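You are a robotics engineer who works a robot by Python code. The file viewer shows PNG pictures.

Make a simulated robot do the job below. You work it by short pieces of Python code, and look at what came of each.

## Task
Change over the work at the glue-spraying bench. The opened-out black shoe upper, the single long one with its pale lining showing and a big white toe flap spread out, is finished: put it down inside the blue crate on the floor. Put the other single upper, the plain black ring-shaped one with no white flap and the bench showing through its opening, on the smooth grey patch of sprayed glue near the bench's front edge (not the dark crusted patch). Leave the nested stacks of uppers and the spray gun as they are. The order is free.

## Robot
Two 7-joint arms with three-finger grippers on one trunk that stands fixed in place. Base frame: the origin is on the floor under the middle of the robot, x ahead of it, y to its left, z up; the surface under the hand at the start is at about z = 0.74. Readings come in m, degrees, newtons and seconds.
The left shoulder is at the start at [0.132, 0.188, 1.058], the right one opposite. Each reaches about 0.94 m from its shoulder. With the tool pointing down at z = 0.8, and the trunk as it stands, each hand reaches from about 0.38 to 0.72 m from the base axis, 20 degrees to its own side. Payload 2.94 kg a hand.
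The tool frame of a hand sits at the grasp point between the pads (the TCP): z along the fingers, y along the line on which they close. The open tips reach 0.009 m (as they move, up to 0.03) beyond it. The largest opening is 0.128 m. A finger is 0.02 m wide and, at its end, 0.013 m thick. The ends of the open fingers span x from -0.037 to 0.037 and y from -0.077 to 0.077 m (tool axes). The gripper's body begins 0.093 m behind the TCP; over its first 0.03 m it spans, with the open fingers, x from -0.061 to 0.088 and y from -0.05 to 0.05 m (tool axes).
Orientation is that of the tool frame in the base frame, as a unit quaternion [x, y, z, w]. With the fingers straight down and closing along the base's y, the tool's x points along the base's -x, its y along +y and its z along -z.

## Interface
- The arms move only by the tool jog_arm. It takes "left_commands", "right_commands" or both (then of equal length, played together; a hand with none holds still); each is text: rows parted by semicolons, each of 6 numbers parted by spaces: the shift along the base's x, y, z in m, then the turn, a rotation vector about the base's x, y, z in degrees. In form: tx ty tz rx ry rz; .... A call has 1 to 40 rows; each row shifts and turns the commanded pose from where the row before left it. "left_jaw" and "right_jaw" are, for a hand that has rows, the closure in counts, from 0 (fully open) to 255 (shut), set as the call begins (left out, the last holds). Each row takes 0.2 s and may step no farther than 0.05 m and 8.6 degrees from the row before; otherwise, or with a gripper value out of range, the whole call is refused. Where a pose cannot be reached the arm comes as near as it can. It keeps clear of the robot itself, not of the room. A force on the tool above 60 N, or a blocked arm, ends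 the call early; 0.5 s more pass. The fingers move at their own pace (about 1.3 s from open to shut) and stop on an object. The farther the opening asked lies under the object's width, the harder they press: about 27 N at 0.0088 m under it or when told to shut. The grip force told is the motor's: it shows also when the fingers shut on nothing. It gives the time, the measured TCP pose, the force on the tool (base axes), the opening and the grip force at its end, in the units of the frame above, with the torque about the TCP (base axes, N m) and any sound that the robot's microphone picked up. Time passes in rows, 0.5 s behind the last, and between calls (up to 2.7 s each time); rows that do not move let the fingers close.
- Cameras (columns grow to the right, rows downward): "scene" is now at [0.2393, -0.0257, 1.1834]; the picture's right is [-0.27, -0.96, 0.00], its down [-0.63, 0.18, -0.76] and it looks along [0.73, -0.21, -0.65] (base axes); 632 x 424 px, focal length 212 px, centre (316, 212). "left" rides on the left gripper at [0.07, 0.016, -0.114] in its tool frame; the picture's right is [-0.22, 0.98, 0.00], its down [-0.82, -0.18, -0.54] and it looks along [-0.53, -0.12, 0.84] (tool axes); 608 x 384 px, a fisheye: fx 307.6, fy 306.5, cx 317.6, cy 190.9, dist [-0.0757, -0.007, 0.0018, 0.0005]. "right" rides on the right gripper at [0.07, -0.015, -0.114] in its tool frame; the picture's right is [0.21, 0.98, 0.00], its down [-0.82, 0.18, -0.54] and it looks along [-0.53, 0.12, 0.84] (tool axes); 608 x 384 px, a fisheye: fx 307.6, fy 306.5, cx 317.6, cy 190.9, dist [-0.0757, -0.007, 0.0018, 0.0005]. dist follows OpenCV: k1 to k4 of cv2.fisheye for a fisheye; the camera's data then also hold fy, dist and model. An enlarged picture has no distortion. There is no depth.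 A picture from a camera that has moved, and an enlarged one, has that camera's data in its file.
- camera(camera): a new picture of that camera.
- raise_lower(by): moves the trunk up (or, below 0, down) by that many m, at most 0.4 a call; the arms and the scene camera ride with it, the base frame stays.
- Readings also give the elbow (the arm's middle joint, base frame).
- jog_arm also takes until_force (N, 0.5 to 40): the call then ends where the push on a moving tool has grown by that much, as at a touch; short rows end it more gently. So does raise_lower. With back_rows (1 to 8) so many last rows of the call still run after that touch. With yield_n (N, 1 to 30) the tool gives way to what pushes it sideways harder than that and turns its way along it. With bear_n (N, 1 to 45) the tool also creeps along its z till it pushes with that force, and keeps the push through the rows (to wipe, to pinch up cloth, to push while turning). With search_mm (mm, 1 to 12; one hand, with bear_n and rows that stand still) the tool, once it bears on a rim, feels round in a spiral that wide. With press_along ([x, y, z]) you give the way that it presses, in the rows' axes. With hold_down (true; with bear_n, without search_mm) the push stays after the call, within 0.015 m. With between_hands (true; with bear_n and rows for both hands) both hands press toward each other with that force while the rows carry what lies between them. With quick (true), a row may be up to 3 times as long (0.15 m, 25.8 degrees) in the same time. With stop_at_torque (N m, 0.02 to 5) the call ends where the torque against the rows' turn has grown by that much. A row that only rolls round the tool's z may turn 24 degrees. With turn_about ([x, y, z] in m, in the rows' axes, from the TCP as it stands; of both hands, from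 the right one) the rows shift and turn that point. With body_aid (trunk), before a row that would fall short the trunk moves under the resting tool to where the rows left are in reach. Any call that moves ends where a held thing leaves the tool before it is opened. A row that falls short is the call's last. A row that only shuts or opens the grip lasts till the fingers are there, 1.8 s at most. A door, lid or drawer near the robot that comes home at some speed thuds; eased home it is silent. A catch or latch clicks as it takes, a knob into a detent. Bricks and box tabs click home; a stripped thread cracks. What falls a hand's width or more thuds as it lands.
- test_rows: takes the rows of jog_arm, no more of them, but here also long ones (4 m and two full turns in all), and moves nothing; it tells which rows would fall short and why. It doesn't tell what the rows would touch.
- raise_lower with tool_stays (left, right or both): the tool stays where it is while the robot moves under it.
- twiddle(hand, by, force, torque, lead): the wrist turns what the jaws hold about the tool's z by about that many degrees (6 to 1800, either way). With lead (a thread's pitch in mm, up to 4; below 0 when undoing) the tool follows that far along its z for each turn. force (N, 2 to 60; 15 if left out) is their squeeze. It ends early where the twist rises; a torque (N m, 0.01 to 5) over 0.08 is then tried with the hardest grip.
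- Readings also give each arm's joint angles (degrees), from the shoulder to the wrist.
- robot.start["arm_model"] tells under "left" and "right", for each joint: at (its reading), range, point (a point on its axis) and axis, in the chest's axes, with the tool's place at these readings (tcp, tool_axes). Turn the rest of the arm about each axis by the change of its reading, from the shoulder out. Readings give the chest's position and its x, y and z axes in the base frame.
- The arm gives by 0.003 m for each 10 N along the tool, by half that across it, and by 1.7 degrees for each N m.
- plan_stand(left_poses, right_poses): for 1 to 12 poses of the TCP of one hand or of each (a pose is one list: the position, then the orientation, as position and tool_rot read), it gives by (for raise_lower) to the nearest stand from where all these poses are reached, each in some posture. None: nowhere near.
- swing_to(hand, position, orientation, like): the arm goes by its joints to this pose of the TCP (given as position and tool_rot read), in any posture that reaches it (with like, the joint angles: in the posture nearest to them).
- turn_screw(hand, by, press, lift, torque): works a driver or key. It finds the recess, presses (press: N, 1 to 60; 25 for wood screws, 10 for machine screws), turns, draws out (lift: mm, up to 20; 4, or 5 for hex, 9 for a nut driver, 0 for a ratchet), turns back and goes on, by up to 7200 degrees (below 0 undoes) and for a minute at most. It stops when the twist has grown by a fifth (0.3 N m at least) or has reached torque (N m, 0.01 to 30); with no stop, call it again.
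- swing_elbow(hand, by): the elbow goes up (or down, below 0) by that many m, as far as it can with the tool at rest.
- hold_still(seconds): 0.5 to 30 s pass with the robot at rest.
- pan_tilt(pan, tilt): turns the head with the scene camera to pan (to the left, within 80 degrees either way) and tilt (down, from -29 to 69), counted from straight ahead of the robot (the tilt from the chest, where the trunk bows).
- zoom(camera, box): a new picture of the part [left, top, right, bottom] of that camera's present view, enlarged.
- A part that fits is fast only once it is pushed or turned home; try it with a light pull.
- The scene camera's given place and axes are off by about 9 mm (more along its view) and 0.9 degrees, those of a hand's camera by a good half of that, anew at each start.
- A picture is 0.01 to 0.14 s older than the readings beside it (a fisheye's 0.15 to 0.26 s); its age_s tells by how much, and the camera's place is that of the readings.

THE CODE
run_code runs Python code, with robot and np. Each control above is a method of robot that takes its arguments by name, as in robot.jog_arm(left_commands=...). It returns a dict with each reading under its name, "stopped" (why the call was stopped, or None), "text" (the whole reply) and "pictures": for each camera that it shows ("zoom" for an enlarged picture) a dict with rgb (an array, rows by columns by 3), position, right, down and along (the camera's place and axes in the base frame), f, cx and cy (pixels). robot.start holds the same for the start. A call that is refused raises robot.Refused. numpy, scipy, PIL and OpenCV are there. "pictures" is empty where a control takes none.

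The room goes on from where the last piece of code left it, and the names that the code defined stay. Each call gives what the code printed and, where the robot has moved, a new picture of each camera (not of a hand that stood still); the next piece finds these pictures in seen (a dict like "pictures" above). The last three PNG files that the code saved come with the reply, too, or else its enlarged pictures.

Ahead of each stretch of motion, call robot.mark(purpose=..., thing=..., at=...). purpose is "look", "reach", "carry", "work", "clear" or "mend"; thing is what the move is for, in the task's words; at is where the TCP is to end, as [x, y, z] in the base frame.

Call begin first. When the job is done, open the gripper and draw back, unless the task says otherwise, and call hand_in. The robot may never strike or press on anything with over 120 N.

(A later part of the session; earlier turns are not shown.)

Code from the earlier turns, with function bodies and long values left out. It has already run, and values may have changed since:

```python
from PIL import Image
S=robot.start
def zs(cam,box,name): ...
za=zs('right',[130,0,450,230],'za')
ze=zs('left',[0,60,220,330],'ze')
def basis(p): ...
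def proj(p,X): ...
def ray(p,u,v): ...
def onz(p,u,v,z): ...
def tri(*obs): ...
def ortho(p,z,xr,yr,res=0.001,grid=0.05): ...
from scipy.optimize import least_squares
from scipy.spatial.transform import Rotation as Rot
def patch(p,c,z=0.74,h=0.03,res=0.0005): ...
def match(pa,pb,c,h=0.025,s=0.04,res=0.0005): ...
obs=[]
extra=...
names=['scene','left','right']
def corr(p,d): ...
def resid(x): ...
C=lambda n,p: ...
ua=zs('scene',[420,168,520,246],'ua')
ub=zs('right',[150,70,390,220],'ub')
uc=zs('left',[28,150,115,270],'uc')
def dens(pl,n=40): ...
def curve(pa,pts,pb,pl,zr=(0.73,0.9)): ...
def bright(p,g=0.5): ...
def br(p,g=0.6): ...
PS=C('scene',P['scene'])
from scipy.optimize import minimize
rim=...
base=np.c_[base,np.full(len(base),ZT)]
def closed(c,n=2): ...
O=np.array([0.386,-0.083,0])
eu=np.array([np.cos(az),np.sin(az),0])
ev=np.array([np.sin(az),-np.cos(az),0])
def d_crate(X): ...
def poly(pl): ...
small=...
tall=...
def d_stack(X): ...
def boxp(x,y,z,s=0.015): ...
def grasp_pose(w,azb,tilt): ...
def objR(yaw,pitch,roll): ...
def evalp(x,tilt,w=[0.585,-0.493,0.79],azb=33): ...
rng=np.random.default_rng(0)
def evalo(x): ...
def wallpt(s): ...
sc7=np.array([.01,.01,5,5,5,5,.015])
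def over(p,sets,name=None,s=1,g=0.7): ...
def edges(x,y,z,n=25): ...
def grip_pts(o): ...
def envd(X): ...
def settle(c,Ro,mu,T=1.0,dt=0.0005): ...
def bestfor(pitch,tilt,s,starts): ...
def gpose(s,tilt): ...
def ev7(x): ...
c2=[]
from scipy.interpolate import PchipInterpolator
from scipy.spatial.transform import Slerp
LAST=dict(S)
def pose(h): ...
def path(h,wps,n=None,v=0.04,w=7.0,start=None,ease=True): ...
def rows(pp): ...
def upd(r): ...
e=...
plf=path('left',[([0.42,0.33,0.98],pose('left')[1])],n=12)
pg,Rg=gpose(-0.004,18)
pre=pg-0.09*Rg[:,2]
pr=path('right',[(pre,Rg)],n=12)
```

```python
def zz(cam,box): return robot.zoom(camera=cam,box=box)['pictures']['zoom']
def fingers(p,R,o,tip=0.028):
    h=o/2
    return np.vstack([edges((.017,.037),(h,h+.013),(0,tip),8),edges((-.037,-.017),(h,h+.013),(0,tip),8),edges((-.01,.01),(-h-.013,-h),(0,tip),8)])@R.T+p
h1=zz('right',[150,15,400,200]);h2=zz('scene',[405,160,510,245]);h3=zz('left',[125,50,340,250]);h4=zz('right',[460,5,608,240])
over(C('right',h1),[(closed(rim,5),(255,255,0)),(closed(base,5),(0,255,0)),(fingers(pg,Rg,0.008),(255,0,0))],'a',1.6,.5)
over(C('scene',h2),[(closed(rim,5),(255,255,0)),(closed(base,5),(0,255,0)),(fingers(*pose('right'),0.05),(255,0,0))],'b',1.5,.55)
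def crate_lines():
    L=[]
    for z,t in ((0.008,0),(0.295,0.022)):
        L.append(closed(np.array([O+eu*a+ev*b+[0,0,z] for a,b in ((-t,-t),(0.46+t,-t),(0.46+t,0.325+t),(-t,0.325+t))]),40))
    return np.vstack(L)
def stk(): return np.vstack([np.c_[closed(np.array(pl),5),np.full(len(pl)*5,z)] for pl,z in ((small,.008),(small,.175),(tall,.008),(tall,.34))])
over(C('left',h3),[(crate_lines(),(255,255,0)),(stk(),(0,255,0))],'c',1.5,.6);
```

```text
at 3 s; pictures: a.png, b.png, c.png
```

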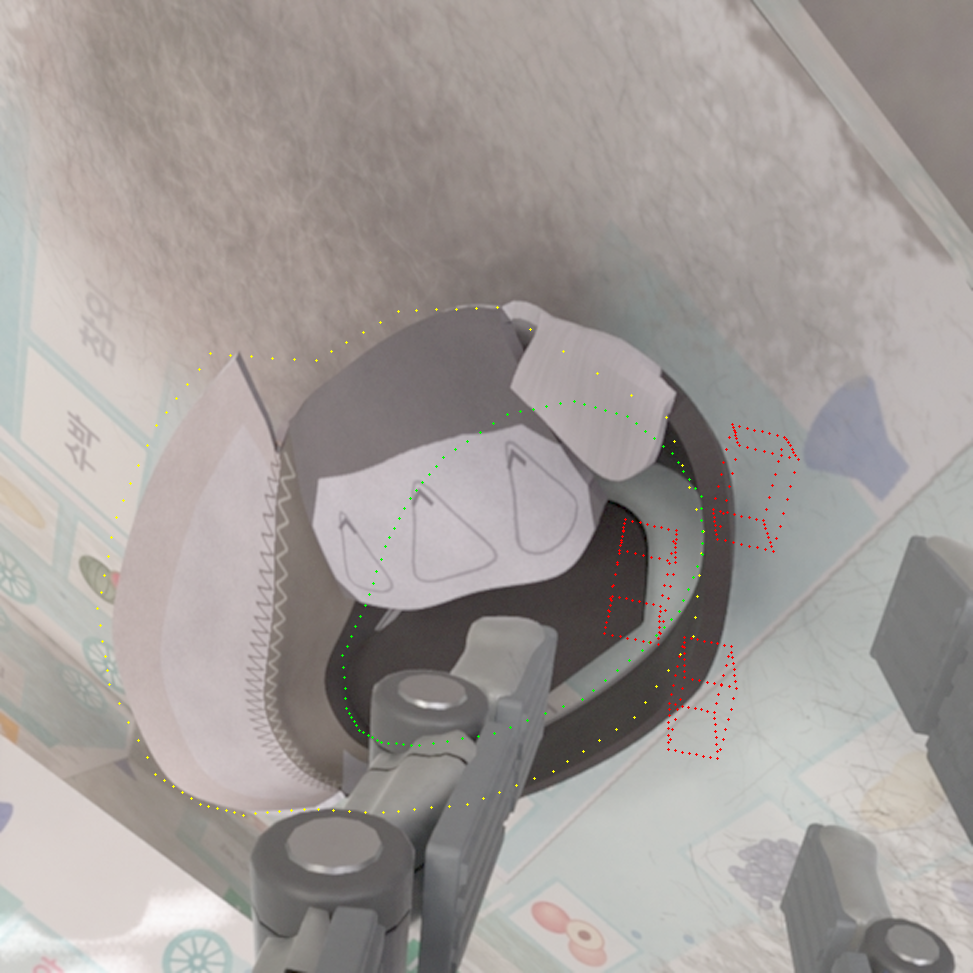

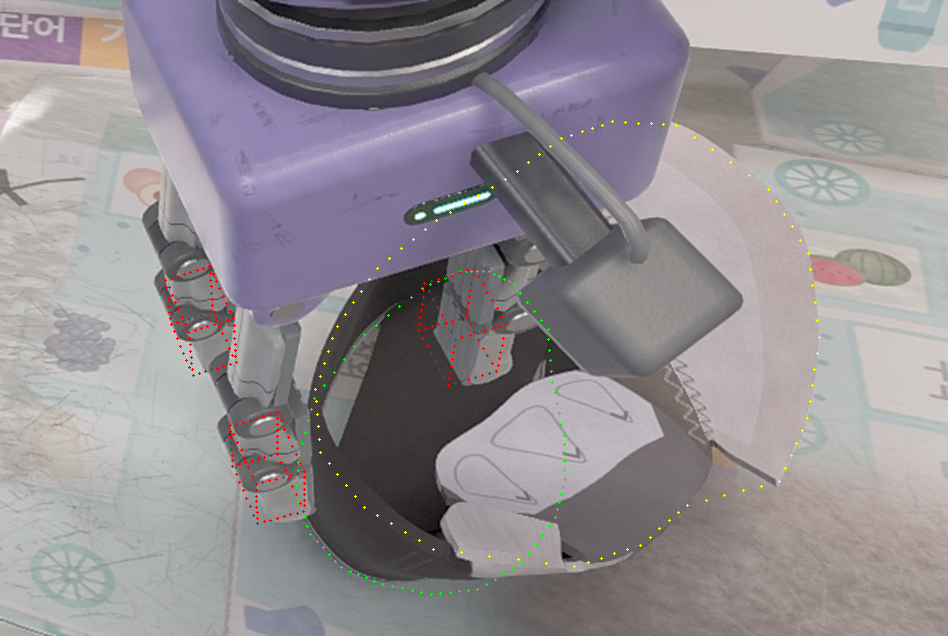

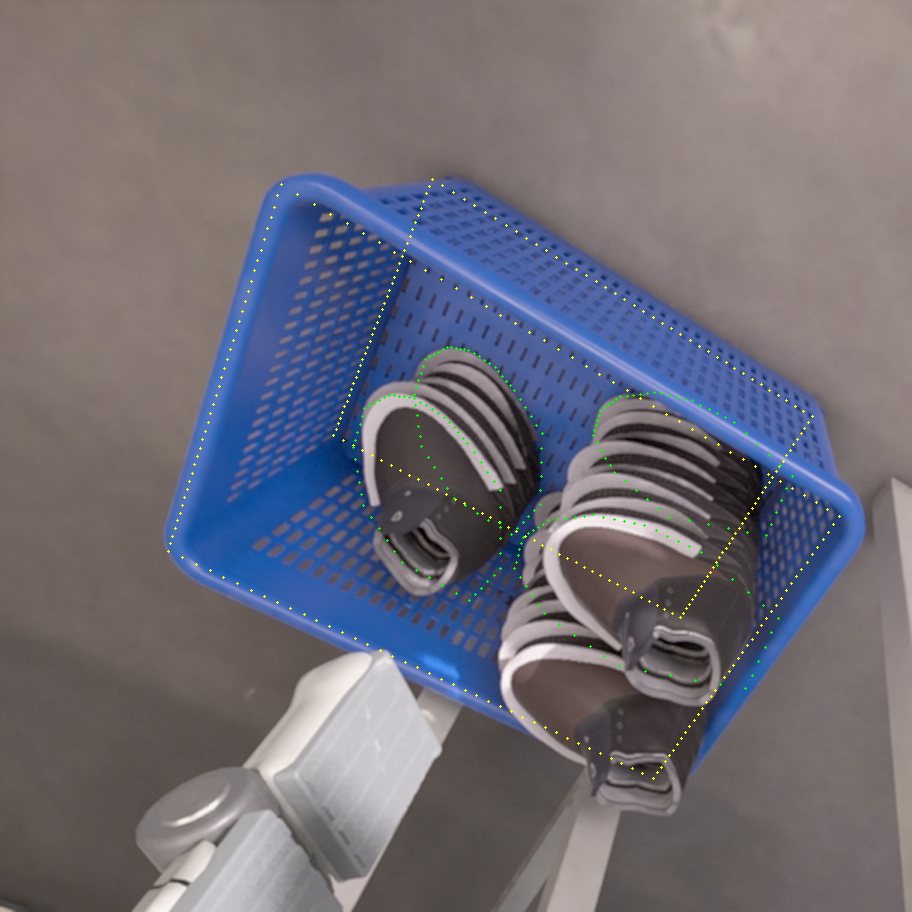

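```python
k=1.6
for n,uv in (('tip',(237,353)),('t1',(512,443)),('t2',(419,483)),('t3',(344,514))): extra[n]=extra[n][:3]+[('right',h1,uv[0]/k,uv[1]/k)]
for n,uv in (('tip',(489,311)),('t1',(725,407)),('t2',(616,418)),('t3',(511,428))): extra[n][1]=('right',ub,uv[0]/1.5,uv[1]/1.5)
for n,uv in (('tip',(701,461)),('t1',(439,485)),('t2',(492,438)),('t3',(543,393))): extra[n][0]=('scene',ua,uv[0]/1.5,uv[1]/1.5)
for n,uv in (('tip',(322,284)),('t1',(541,277)),('t2',(503,320)),('t3',(465,361))): extra[n][2]=('left',uc,uv[0]/1.5,uv[1]/1.5)
extra['logo1']=extra['logo1'][:3]+[('left',h3,398/1.5,516/1.5)]
extra['logo2']=extra['logo2'][:3]+[('left',h3,629/1.5,645/1.5)]
extra['flapend']=extra['flapend'][:3]+[('left',h3,505/1.5,486/1.5)]
h5=zz('right',[230,30,480,290]);h6=zz('right',[100,0,330,120]);h7=zz('right',[250,0,470,140])
obs2=[]
for ob,t in obs:
    ob=list(ob);c=onz(C('right',za),*ob[0][2:],0.74)[:2]
    for pp in (h5,h6):
        q,m=match(C('right',za),C('right',pp),c,s=0.015);print(np.round(c,3),np.round(q-c,4),round(m,2))
        if m>0.7: ob.append(('right',pp,*proj(C('right',pp),[*q,0.74])));break
    obs2.append((ob,t))
allobs=obs2+[(v,False) for v in extra.values()]
X0=np.array([tri(*[o[1:] for o in ob])[0] for ob,_ in allobs])
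sol=least_squares(resid,np.r_[np.zeros(18),0.74,X0.ravel()],loss='soft_l1')
D={n:sol.x[6*i:6*i+6] for i,n in enumerate(names)}
for n in names:print(n,np.round(D[n][:3],4),np.round(np.degrees(D[n][3:]),2))
print('zt',sol.x[18],'rms',np.sqrt(np.mean(sol.fun**2)),np.abs(sol.fun).max())
X=sol.x[19:].reshape(-1,3)
for k_,v in zip(extra,X[len(obs):]):print(k_,np.round(v,3))
UA,UB,UC,H1=C('scene',ua),C('right',ub),C('left',uc),C('right',h1)
outer_h1=np.array([(662,372),(690,398),(715,432),(730,475),(735,520),(733,570),(726,620),(716,662),(690,695),(650,728),(600,762),(550,788),(520,797)])/1.6
outer_c=np.array([(600,214),(640,232),(680,268),(715,315),(738,355),(746,385),(740,430),(722,475),(695,520),(660,560),(630,580)])/1.5
outer_b=np.array([(862,392),(872,425),(868,470),(853,510),(825,548),(790,576),(740,600),(680,623),(620,644),(540,664),(450,674),(380,673)])/1.5
print('h1-uc');curve(H1,outer_h1.round(1).tolist(),UC,outer_c)
print('ub-uc');curve(UB,outer_b.round(1).tolist(),UC,outer_c)
print('h1-ub');curve(H1,outer_h1.round(1).tolist(),UB,outer_b)
h8=zz('right',[255,25,350,175]);over(h8,[],'a',1.5,.4);
```

```text
[ 0.599 -0.306] [0.015 0.007] 0.32
[ 0.599 -0.306] [0.015 0.015] 0.0
[ 0.546 -0.362] [0.     0.0025] 0.19
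[ 0.546 -0.362] [0.015 0.015] 0.0
[ 0.749 -0.557] [-0.003  0.004] 0.97
[ 0.774 -0.483] [-0.0025  0.0035] 0.97
[ 0.346 -0.59 ] [0.015 0.015] 0.0
[ 0.346 -0.59 ] [-0.002   0.0045] 0.3
[ 0.351 -0.549] [0.015 0.015] 0.0
[ 0.351 -0.549] [-0.001  0.005] 0.18
[ 0.662 -0.441] [-0.001   0.0025] 0.37
[ 0.662 -0.441] [-0.01   -0.0145] 0.2
[ 0.528 -0.767] [0.015 0.015] 0.0
[ 0.528 -0.767] [-0.0025  0.006 ] 0.94
[ 0.482 -0.713] [0.015 0.015] 0.0
[ 0.482 -0.713] [-0.002   0.0055] 0.89
scene [-0.0041  0.0111  0.0087] [-0.08  0.34  1.52]
left [ 0.0065 -0.0018 -0.0056] [0.04 0.44 0.16]
right [-0.0033  0.0011  0.0061] [-0.23  0.09 -0.07]
zt 0.735456045740979 rms 0.6380832524778904 2.8438846030667264
logo1 [ 0.651 -0.142  0.238]
logo2 [0.745 0.092 0.406]
logo3 [0.873 0.014 0.402]
rimnear [ 0.362 -0.069  0.272]
flapend [ 0.673 -0.07   0.149]
tip [ 0.476 -0.57   0.788]
t1 [ 0.49  -0.48   0.791]
t2 [ 0.505 -0.519  0.787]
t3 [ 0.519 -0.557  0.783]
h1-uc
(413.8, 232.5) [([0.474, -0.439, 0.791], np.float64(0.0))]
(431.2, 248.8) [([0.477, -0.431, 0.794], np.float64(0.0))]
(446.9, 270.0) [([0.483, -0.426, 0.794], np.float64(0.0001))]
(456.2, 296.9) [([0.49, -0.422, 0.796], np.float64(0.0001))]
(459.4, 325.0) [([0.5, -0.422, 0.796], np.float64(0.0001))]
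(458.1, 356.2) [([0.511, -0.422, 0.796], np.float64(0.0001))]
(453.8, 387.5) [([0.523, -0.425, 0.796], np.float64(0.0))]
(447.5, 413.8) [([0.535, -0.428, 0.796], np.float64(0.0))]
(431.2, 434.4) [([0.547, -0.438, 0.794], np.float64(0.0001))]
(406.2, 455.0) [([0.562, -0.452, 0.794], np.float64(0.0001))]
(375.0, 476.2) [([0.578, -0.47, 0.794], np.float64(0.0001))]
(343.8, 492.5) [([0.593, -0.491, 0.795], np.float64(0.0001))]
(325.0, 498.1) [([0.602, -0.505, 0.794], np.float64(0.0001))]
ub-uc
(574.7, 261.3) [([0.473, -0.434, 0.794], np.float64(0.0))]
(581.3, 283.3) [([0.484, -0.426, 0.794], np.float64(0.0001))]
(578.7, 313.3) [([0.501, -0.422, 0.796], np.float64(0.0001))]
(568.7, 340.0) [([0.518, -0.423, 0.797], np.float64(0.0))]
(550.0, 365.3) [([0.536, -0.428, 0.797], np.float64(0.0))]
(526.7, 384.0) [([0.551, -0.438, 0.797], np.float64(0.0))]
(493.3, 400.0) [([0.567, -0.454, 0.796], np.float64(0.0001))]
(453.3, 415.3) [([0.583, -0.476, 0.795], np.float64(0.0001))]
(413.3, 429.3) [([0.598, -0.498, 0.796], np.float64(0.0001))]
(360.0, 442.7) [([0.616, -0.53, 0.796], np.float64(0.0001))]
(300.0, 449.3) [([0.633, -0.567, 0.792], np.float64(0.0001))]
(253.3, 448.7) [([0.646, -0.599, 0.78], np.float64(0.0014))]
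h1-ub
(413.8, 232.5) [([0.472, -0.435, 0.798], np.float64(0.0004))]
(431.2, 248.8) [([0.477, -0.431, 0.794], np.float64(0.0))]
(446.9, 270.0) [([0.483, -0.426, 0.793], np.float64(0.0))]
(456.2, 296.9) [([0.492, -0.424, 0.793], np.float64(0.0))]
(459.4, 325.0) [([0.5, -0.422, 0.795], np.float64(0.0))]
(458.1, 356.2) [([0.51, -0.422, 0.796], np.float64(0.0))]
(453.8, 387.5) [([0.522, -0.424, 0.798], np.float64(0.0))]
(447.5, 413.8) [([0.534, -0.428, 0.798], np.float64(0.0001))]
(431.2, 434.4) [([0.544, -0.435, 0.799], np.float64(0.0))]
(406.2, 455.0) [([0.555, -0.446, 0.802], np.float64(0.0))]
(375.0, 476.2) [([0.573, -0.466, 0.799], np.float64(0.0))]
(343.8, 492.5) [([0.59, -0.488, 0.798], np.float64(0.0001))]
(325.0, 498.1) [([0.593, -0.497, 0.803], np.float64(0.0001)), ([0.641, -0.54, 0.762], np.float64(0.002)), ([0.653, -0.551, 0.75], np.float64(0.0019)), ([0.666, -0.563, 0.739], np.float64(0.0018))]
at 3 s; pictures: a.png
```

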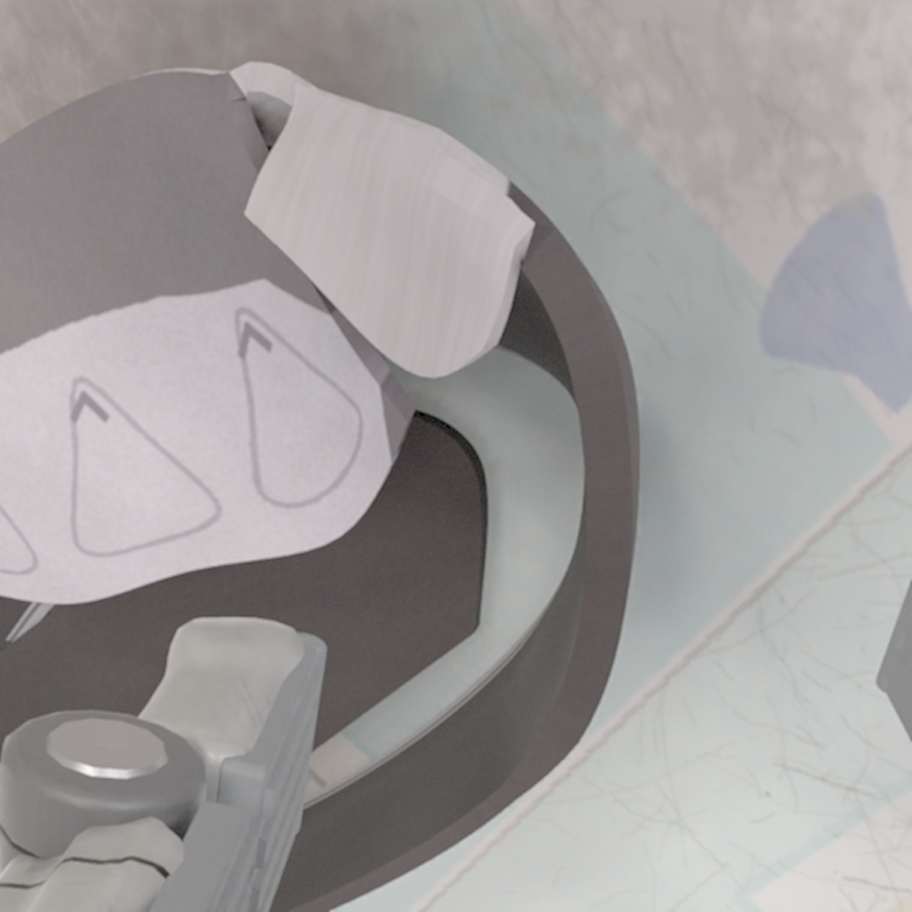

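```python
H8=C('right',h8)
print('base inner',[np.round(onz(H8,u/1.5,v/1.5,0.738),3).tolist() for u,v in [(500,345),(550,373),(578,415),(585,475),(572,560),(525,645),(430,735),(310,805)]])
print('rim inner',[np.round(onz(H8,u/1.5,v/1.5,0.797),3).tolist() for u,v in [(522,265),(560,335),(578,415),(585,520),(578,630),(550,715),(450,810)]])
print('tab',[np.round(onz(H8,u/1.5,v/1.5,0.80),3).tolist() for u,v in [(430,377),(495,345),(390,358)]],'lining',[np.round(onz(H8,u/1.5,v/1.5,0.79),3).tolist() for u,v in [(395,460),(340,540)]])
def gp2(w,azb,lean,tilt):
    p,R=grasp_pose(w,azb,0)
    return p,R@Rot.from_rotvec([np.radians(lean),0,0]).as_matrix()@Rot.from_rotvec([0,-np.radians(tilt),0]).as_matrix()
pg,Rg=gp2([0.521,-0.4305,0.792],74,26,17)
print(fingers(pg,Rg,0.032)[:,2].min())
over(H1,[(fingers(pg,Rg,0.032),(255,0,0)),(pg,(0,255,0))],'a',1.6,.5)
over(UB,[(fingers(pg,Rg,0.032),(255,0,0)),(pg,(0,255,0))],'b',1.5,.5);
```

```text
base inner [[0.513, -0.475, 0.738], [0.517, -0.467, 0.738], [0.523, -0.462, 0.738], [0.533, -0.462, 0.738], [0.549, -0.466, 0.738], [0.567, -0.477, 0.738], [0.592, -0.502, 0.738], [0.619, -0.538, 0.738]]
rim inner [[0.48, -0.435, 0.797], [0.487, -0.43, 0.797], [0.496, -0.429, 0.797], [0.509, -0.429, 0.797], [0.525, -0.431, 0.797], [0.539, -0.437, 0.797], [0.56, -0.457, 0.797]]
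tab [[0.492, -0.447, 0.8], [0.488, -0.437, 0.8], [0.491, -0.452, 0.8]] lining [[0.509, -0.462, 0.79], [0.522, -0.473, 0.79]]
0.7454977160942046
at 3 s; pictures: a.png, b.png
```

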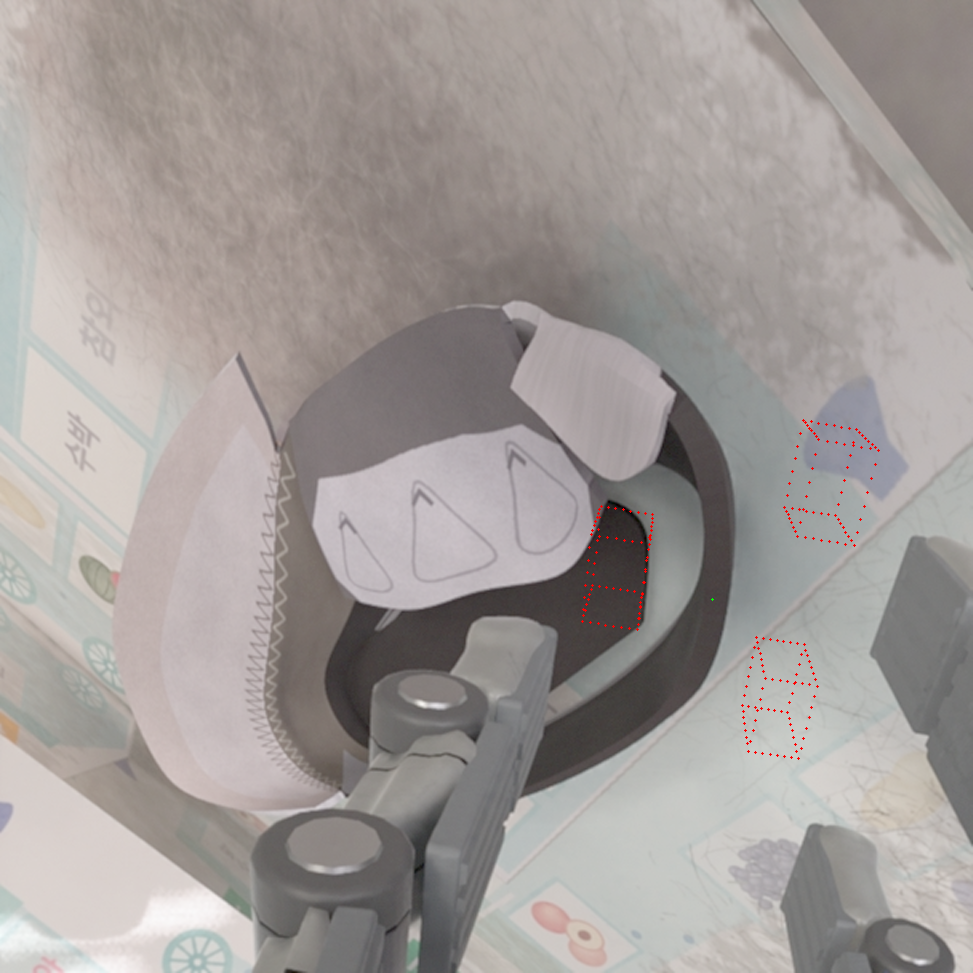

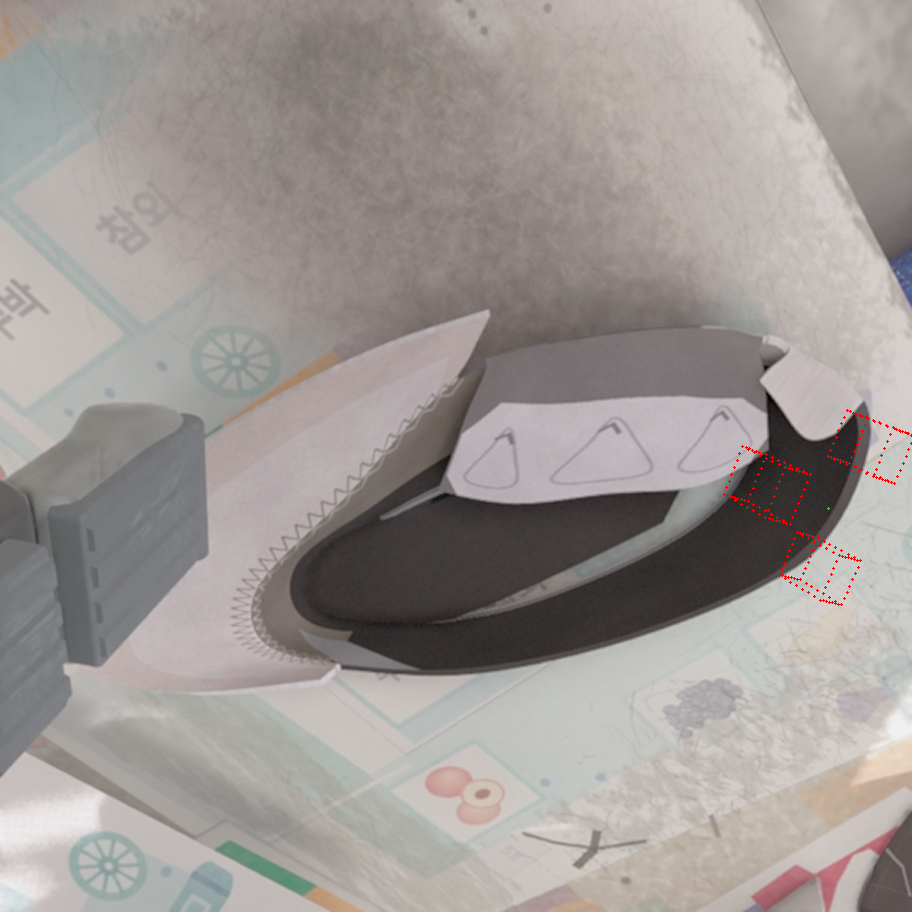

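```python
pg,Rg=gp2([0.523,-0.431,0.792],73,27,17)
robot.mark(purpose='reach',thing='opened-out black shoe upper with the white toe flap',at=pg.tolist())
pp=path('right',[(pg-0.05*Rg[:,2],Rg),(pg,Rg)],n=7)
r=upd(robot.jog_arm(right_commands=rows(pp),right_jaw=203))
g1=zz('right',[220,20,440,250]);over(g1,[],'a',1.3,.5)
g2=zz('scene',[405,170,500,245]);over(g2,[],'b',1.3,.55);
```

```text
clock: 4.8
left_position: [0.4216, 0.3294, 0.9819]
left_tool_rot: [-0.001, 1.0, -0.001, 0.0]
left_contact_force: [-0.9, -1.6, -0.5]
left_moment: [0.01, -0.02, 0.04]
left_opening: 0.128
left_gripper_force: 0.1
left_joint angles: [113.2, 117.7, -55.1, 128.3, -63.2, 96.8, -136.8]
left_elbow: [0.1604, 0.5345, 1.1657]
right_position: [0.5231, -0.4308, 0.7917]
right_tool_rot: [0.105, 0.956, -0.252, 0.108]
right_contact_force: [0.1, -0.8, -0.2]
right_moment: [0.0, 0.01, -0.06]
right_opening: 0.0263
right_gripper_force: 0.1
right_joint angles: [-38.0, 120.2, 57.2, 117.6, 67.8, -81.3, 67.9]
right_elbow: [0.2576, -0.5105, 1.1433]
right joints allow a turn about the tool's z of: [100.0, -240.0]
trunk travel left (down, up): [-0.253, 0.294]
chest position: [0.0826, 0.0012, 1.0533]
chest axes: [[0.8001, 0.0, -0.5999], [0.0, 1.0, 0.0001], [0.5999, 0.0, 0.8001]]
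head pan, tilt: [-15.8, 40.6]
at 5 s; pictures: scene, right, a.png, b.png
```

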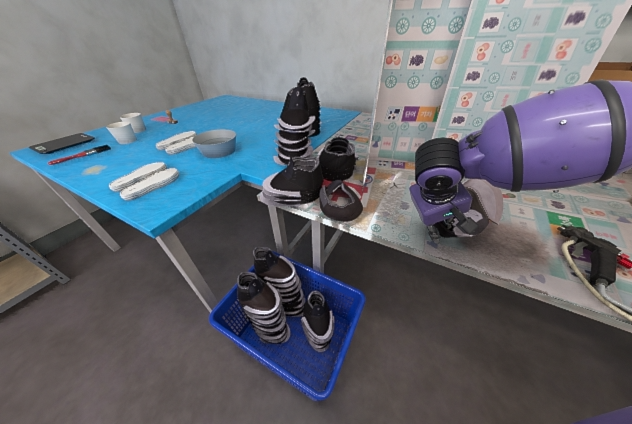

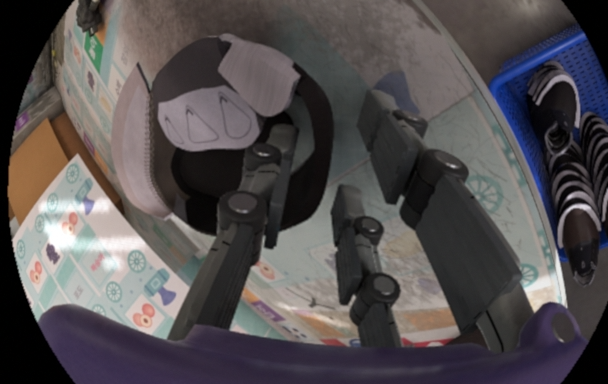

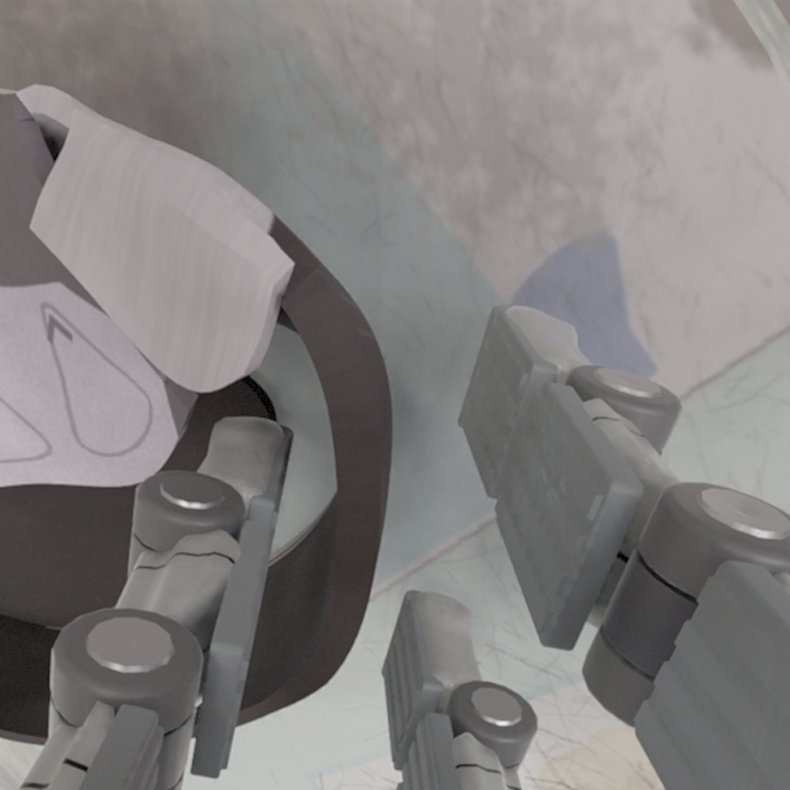

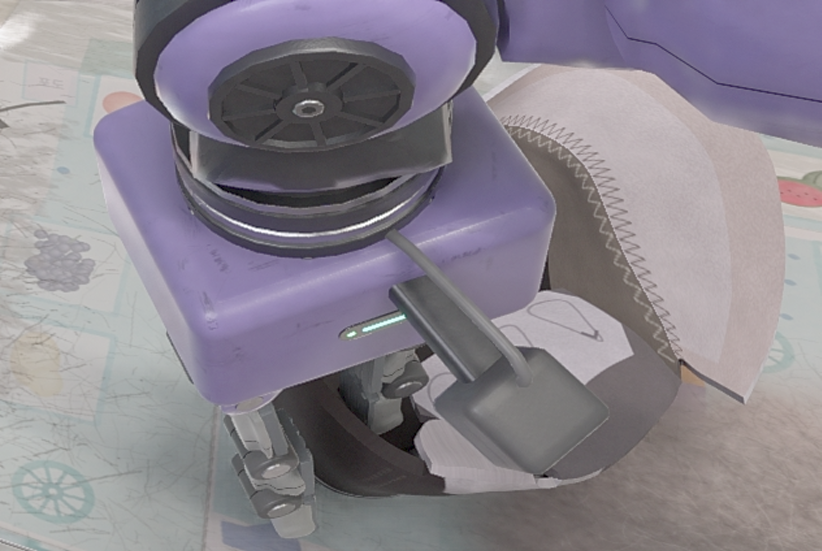

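```python
before=seen['right'];gb=zz('right',[100,20,360,250]);gcr=zz('right',[470,20,608,290])
r=upd(robot.jog_arm(right_commands='0 0 0 0 0 0',right_jaw=255))
g3=zz('right',[220,20,440,250]);over(g3,[],'a',1.3,.5)
ga=zz('right',[100,20,360,250]);Image.fromarray(np.hstack([bright(gb),bright(ga)])).save('b.png')
```

```text
clock: 5.8
left_position: [0.4217, 0.3295, 0.9819]
left_tool_rot: [-0.001, 1.0, -0.001, 0.0]
left_contact_force: [0.2, -0.3, 0.4]
left_mean force: [-0.05, -0.22, 0.29]
left_moment: [0.01, -0.02, 0.0]
left_opening: 0.128
left_gripper_force: 0.0
left_joint angles: [113.2, 117.7, -55.1, 128.3, -63.2, 96.8, -136.8]
left_elbow: [0.1604, 0.5345, 1.1657]
right_position: [0.5229, -0.4308, 0.7917]
right_tool_rot: [0.106, 0.955, -0.252, 0.112]
right_contact_force: [-0.4, 0.1, 0.3]
right_mean force: [-0.4, -0.07, 0.1]
right_moment: [-0.02, 0.03, -0.04]
right_opening: 0.0001
right_gripper_force: 20.3
right_joint angles: [-38.0, 120.0, 57.1, 118.0, 67.2, -81.3, 68.5]
right_elbow: [0.2565, -0.5075, 1.1447]
right joints allow a turn about the tool's z of: [100.0, -240.0]
trunk travel left (down, up): [-0.253, 0.294]
chest position: [0.0827, 0.0013, 1.0533]
chest axes: [[0.8, 0.0, -0.5999], [0.0, 1.0, 0.0], [0.5999, 0.0, 0.8]]
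head pan, tilt: [-15.8, 40.6]
at 6 s; pictures: scene, right, a.png, b.png
```

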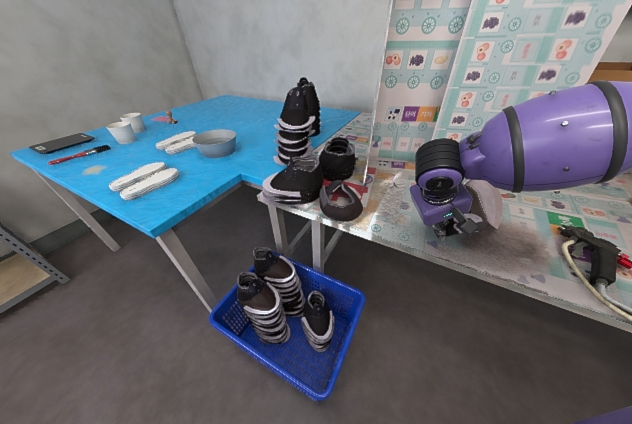

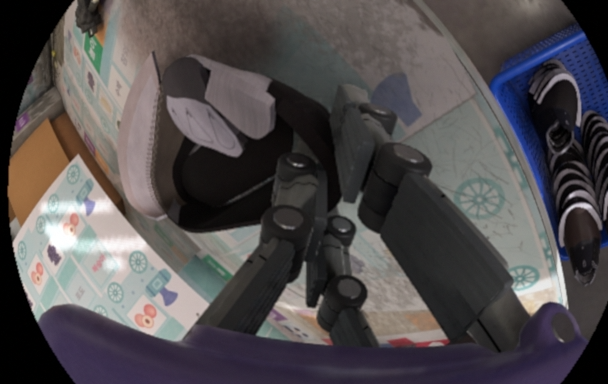

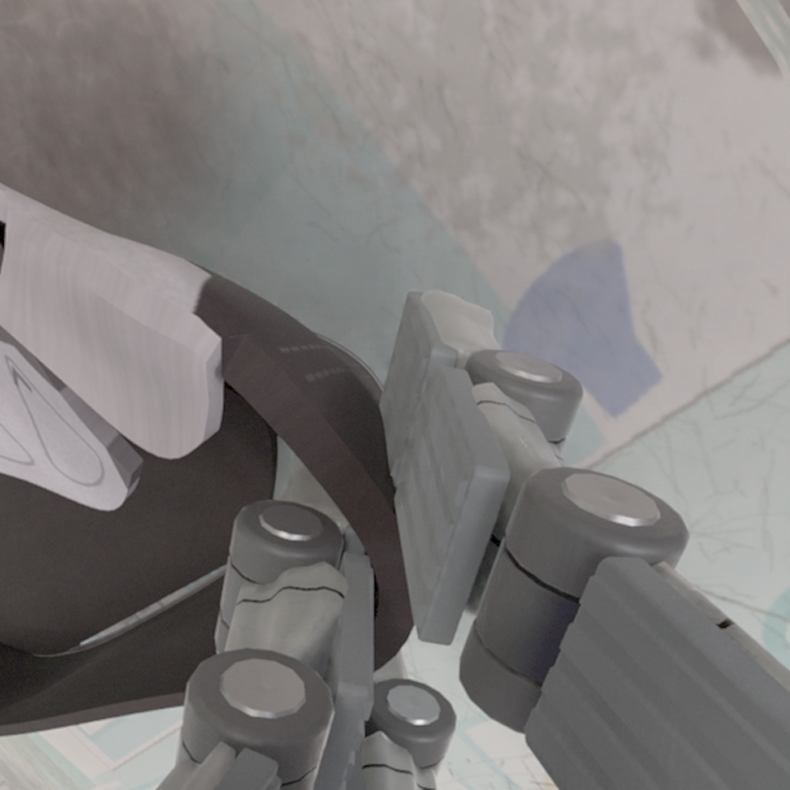

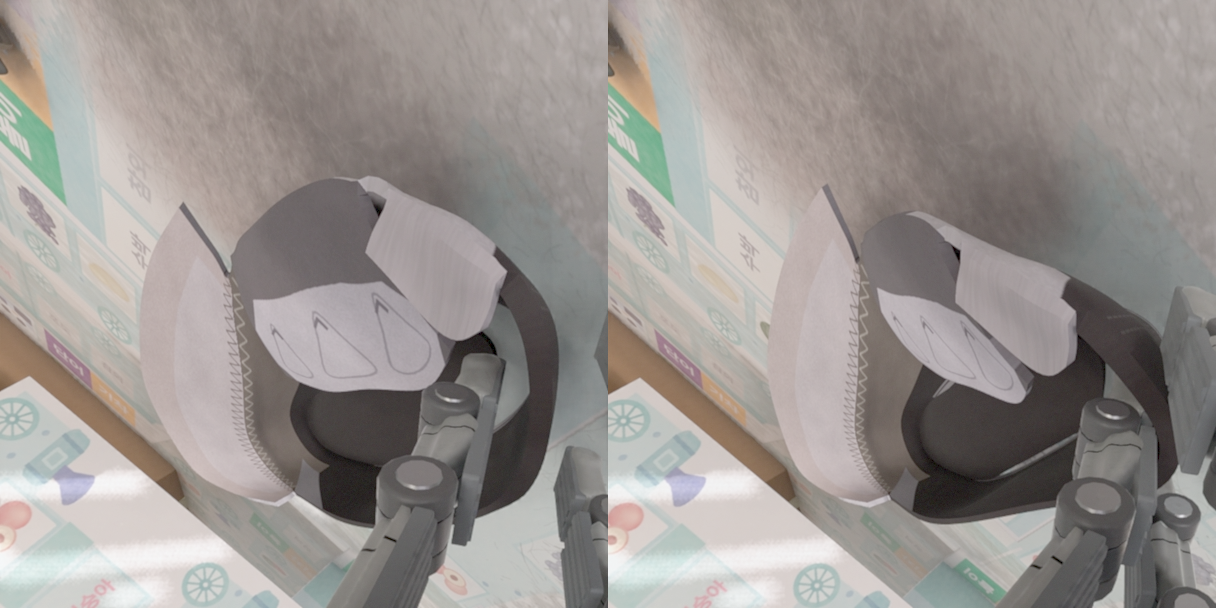

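```python
p,R=pose('right');PG,RG=p,R
t=p+[0,0,0.11]
robot.mark(purpose='carry',thing='opened-out black shoe upper with the white toe flap',at=t.tolist())
r=upd(robot.jog_arm(right_commands=rows(path('right',[(t,R)],n=7))))
ga=zz('right',[100,20,400,270]);over(ga,[],'a',1.3,.55)
g2=zz('scene',[380,120,540,260]);over(g2,[],'b',1.3,.6);
```

```text
clock: 7.7
left_position: [0.4217, 0.3294, 0.9818]
left_tool_rot: [-0.001, 1.0, -0.001, 0.0]
left_contact_force: [-0.1, -0.1, -0.3]
left_moment: [-0.01, 0.01, -0.02]
left_opening: 0.128
left_gripper_force: 0.0
left_joint angles: [113.2, 117.7, -55.1, 128.3, -63.2, 96.8, -136.8]
left_elbow: [0.1604, 0.5345, 1.1657]
right_position: [0.524, -0.4296, 0.9028]
right_tool_rot: [0.105, 0.956, -0.251, 0.111]
right_contact_force: [-0.1, 0.4, -0.1]
right_moment: [0.12, 0.0, 0.02]
right_opening: 0.0001
right_gripper_force: 20.1
right_joint angles: [-25.3, 114.7, 63.3, 118.3, 75.9, -95.4, 58.1]
right_elbow: [0.226, -0.5211, 1.1536]
right joints allow a turn about the tool's z of: [110.0, -230.0]
trunk travel left (down, up): [-0.253, 0.294]
chest position: [0.0827, 0.0012, 1.0533]
chest axes: [[0.8, 0.0, -0.6], [0.0, 1.0, 0.0001], [0.6, -0.0001, 0.8]]
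head pan, tilt: [-15.8, 40.6]
at 8 s; pictures: scene, right, a.png, b.png
```

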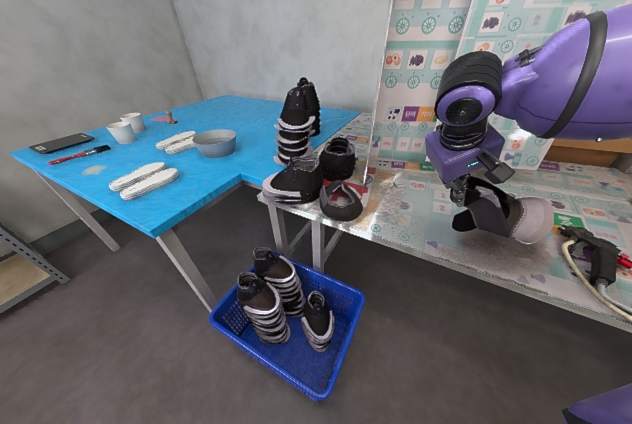

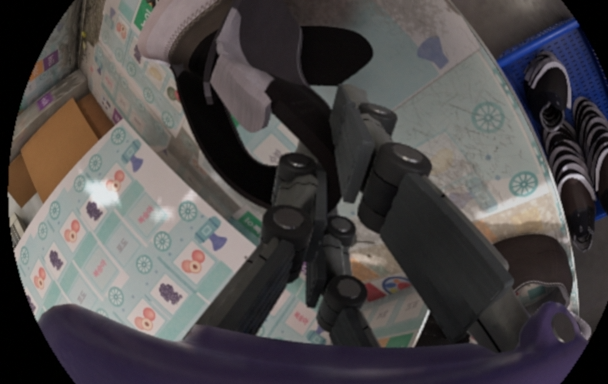

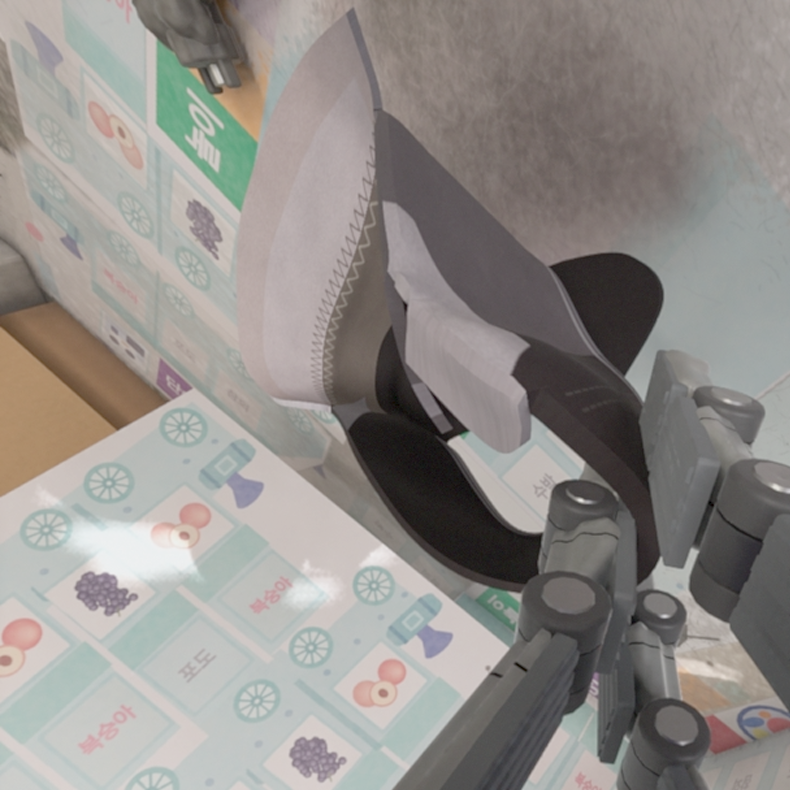

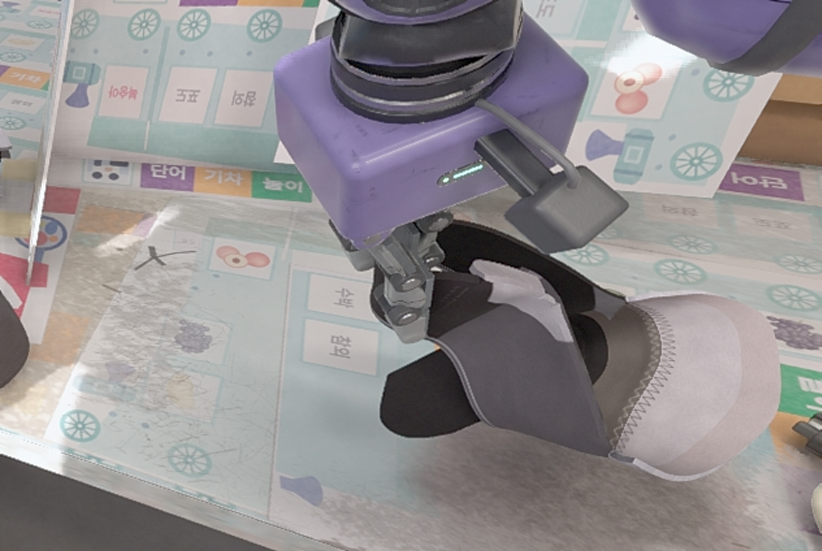

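```python
GA,G2=C('right',ga),C('scene',g2);k=1.3
pts={'tip':((352,9),(637,463)),'seam0':((377,110),(612,455)),'seam1':((332,407),(628,303)),'tongue':((661,290),(381,415)),'tab':((526,440),(472,268))}
for n,(a,b) in pts.items(): print(n,tri((GA,a[0]/k,a[1]/k),(G2,b[0]/k,b[1]/k)))
fl=np.array([(352,9),(300,60),(265,130),(243,220),(236,300),(245,360),(272,400),(332,407)])/k
fs=np.array([(637,463),(680,476),(715,468),(755,435),(778,400),(779,350),(765,315),(735,296),(690,292),(628,303)])/k
curve(G2,fs.round(1).tolist(),GA,fl,zr=(0.7,0.95));
```

```text
tip (array([ 0.4254, -0.5843,  0.7952]), [0.0135, 0.0135])
seam0 (array([ 0.4553, -0.6344,  0.754 ]), [0.0134, 0.0134])
seam1 (array([-0.0691,  0.6797,  1.5557]), [0.0041, 0.0041])
tongue (array([ 0.5198, -0.4896,  0.7634]), [0.0061, 0.0061])
tab (array([ 0.502 , -0.4545,  0.9067]), [0.0004, 0.0004])
(490.0, 356.2) []
(523.1, 366.2) []
(550.0, 360.0) [([0.42, -0.642, 0.768], np.float64(0.0001))]
(580.8, 334.6) [([0.443, -0.733, 0.746], np.float64(0.0001))]
(598.5, 307.7) [([0.486, -0.866, 0.702], np.float64(0.0001))]
(599.2, 269.2) []
(588.5, 242.3) []
(565.4, 227.7) [([0.567, -0.903, 0.739], np.float64(0.0004))]
(530.8, 224.6) [([0.498, -0.662, 0.846], np.float64(0.0002))]
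(483.1, 233.1) [([0.44, -0.476, 0.921], np.float64(0.0001))]
at 8 s; pictures: none, as the robot has not moved
```

```python
ga=zz('right',[100,0,400,270]);over(ga,[],'a',1.3,.55)
g2=zz('scene',[380,120,560,270]);over(g2,[],'b',1.3,.6)
gl=zz('left',[10,150,120,300]);over(gl,[],'c',1.3,.6);print(gl['f'])
```

```text
141.8
at 11 s; pictures: a.png, b.png, c.png
```

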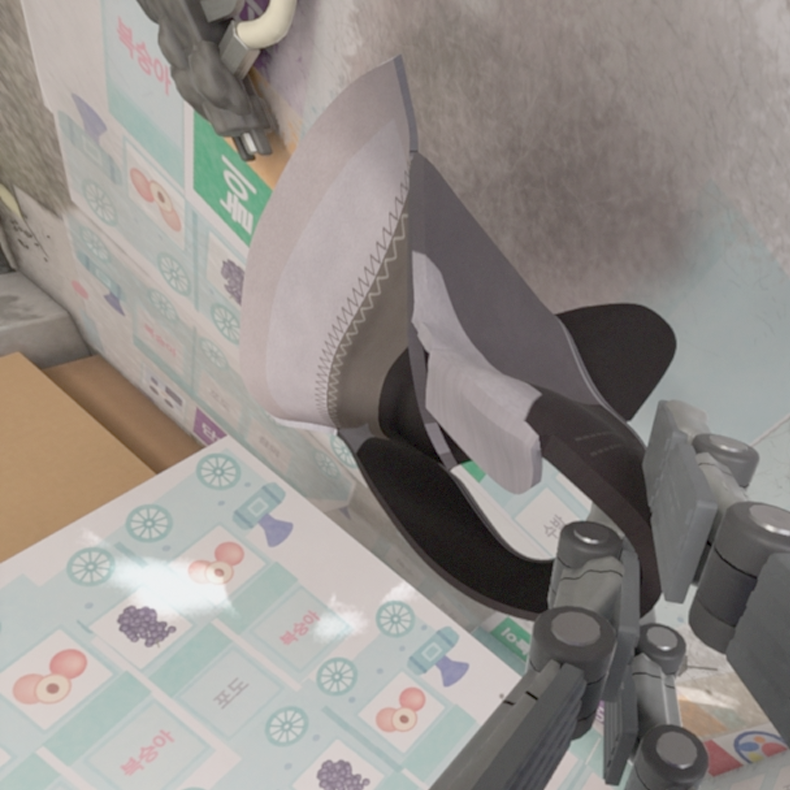

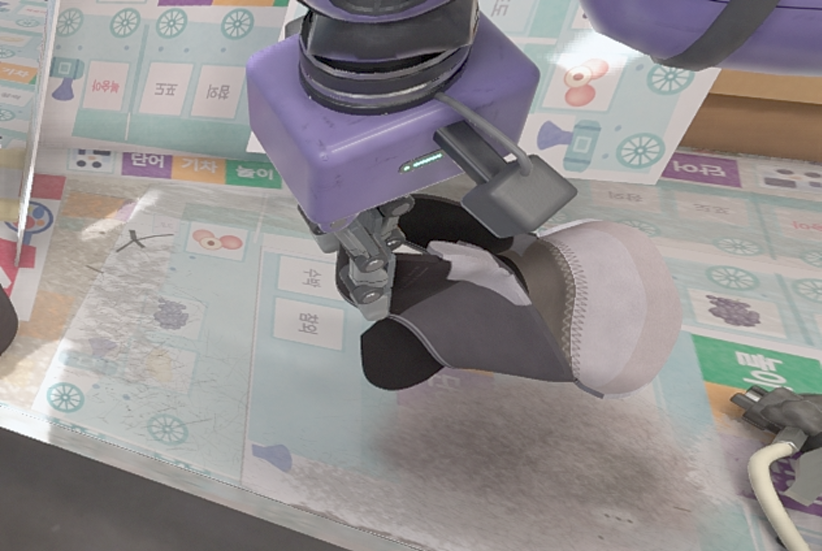

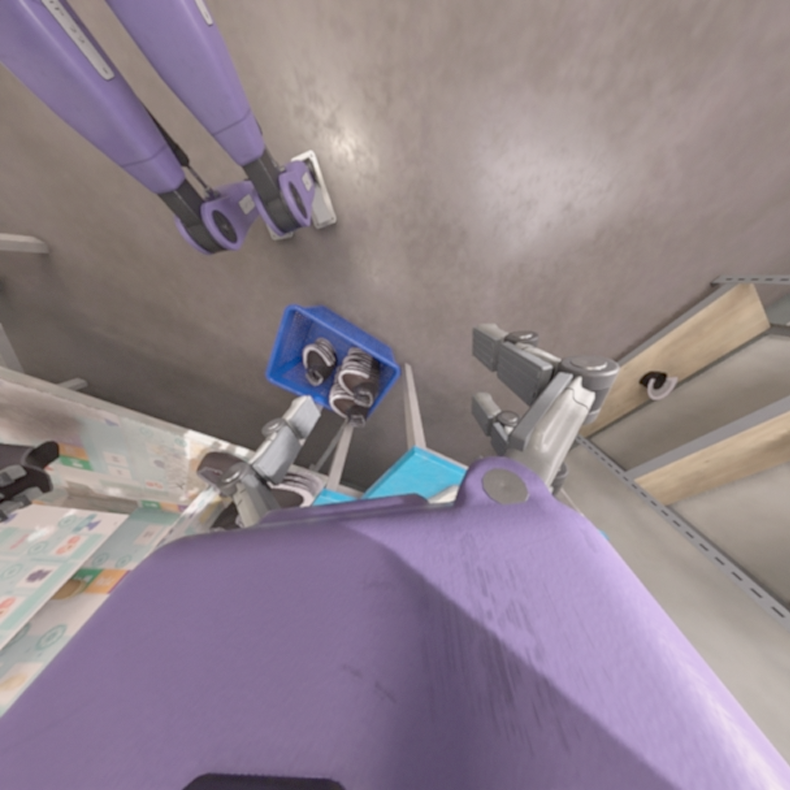

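```python
GA,G2=C('right',ga),C('scene',g2);k=1.3
pts={'tip':((399,55),(604,397)),'seam0':((414,152),(574,380)),'seam1':((336,430),(535,235)),'tongue':((675,340),(362,345)),'tab':((538,478),(428,246))}
HP=[]
for n,(a,b) in pts.items(): t_=tri((GA,a[0]/k,a[1]/k),(G2,b[0]/k,b[1]/k));print(n,t_);HP.append(t_[0])
fl=np.array([(399,55),(350,88),(300,140),(265,210),(245,280),(240,350),(250,395),(280,420),(336,430)])/k
fs=np.array([(604,397),(635,390),(660,372),(677,340),(680,300),(665,262),(640,232),(610,220),(575,221),(535,235)])/k
curve(G2,fs.round(1).tolist(),GA,fl,zr=(0.7,0.95));
print(np.round(pose('right')[1],2))
```

```text
tip (array([ 0.4208, -0.5403,  0.8368]), [0.001, 0.001])
seam0 (array([ 0.4425, -0.5537,  0.8272]), [0.0018, 0.0018])
seam1 (array([ 0.5407, -0.6177,  0.8603]), [0.0018, 0.0018])
tongue (array([ 0.4965, -0.4483,  0.834 ]), [0.0084, 0.0084])
tab (array([ 0.5006, -0.4512,  0.9093]), [0.0018, 0.0018])
(464.6, 305.4) [([0.421, -0.54, 0.837], np.float64(0.001))]
(488.5, 300.0) [([0.424, -0.575, 0.828], np.float64(0.0001))]
(507.7, 286.2) [([0.434, -0.614, 0.823], np.float64(0.0002))]
(520.8, 261.5) [([0.454, -0.662, 0.821], np.float64(0.0002))]
(523.1, 230.8) [([0.483, -0.706, 0.822], np.float64(0.0003))]
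(511.5, 201.5) [([0.511, -0.723, 0.832], np.float64(0.0004))]
(492.3, 178.5) [([0.534, -0.719, 0.845], np.float64(0.0004))]
(469.2, 169.2) [([0.517, -0.636, 0.881], np.float64(0.0004)), ([0.53, -0.666, 0.868], np.float64(0.0005)), ([0.549, -0.706, 0.849], np.float64(0.0006))]
(442.3, 170.0) [([0.474, -0.511, 0.931], np.float64(0.0003)), ([0.494, -0.55, 0.914], np.float64(0.0018)), ([0.544, -0.657, 0.861], np.float64(0.0006))]
(411.5, 180.8) [([0.541, -0.618, 0.86], np.float64(0.0018))]
[[-0.95  0.26  0.16]
 [ 0.14  0.85 -0.5 ]
 [-0.26 -0.46 -0.85]]
at 11 s; pictures: none, as the robot has not moved
```

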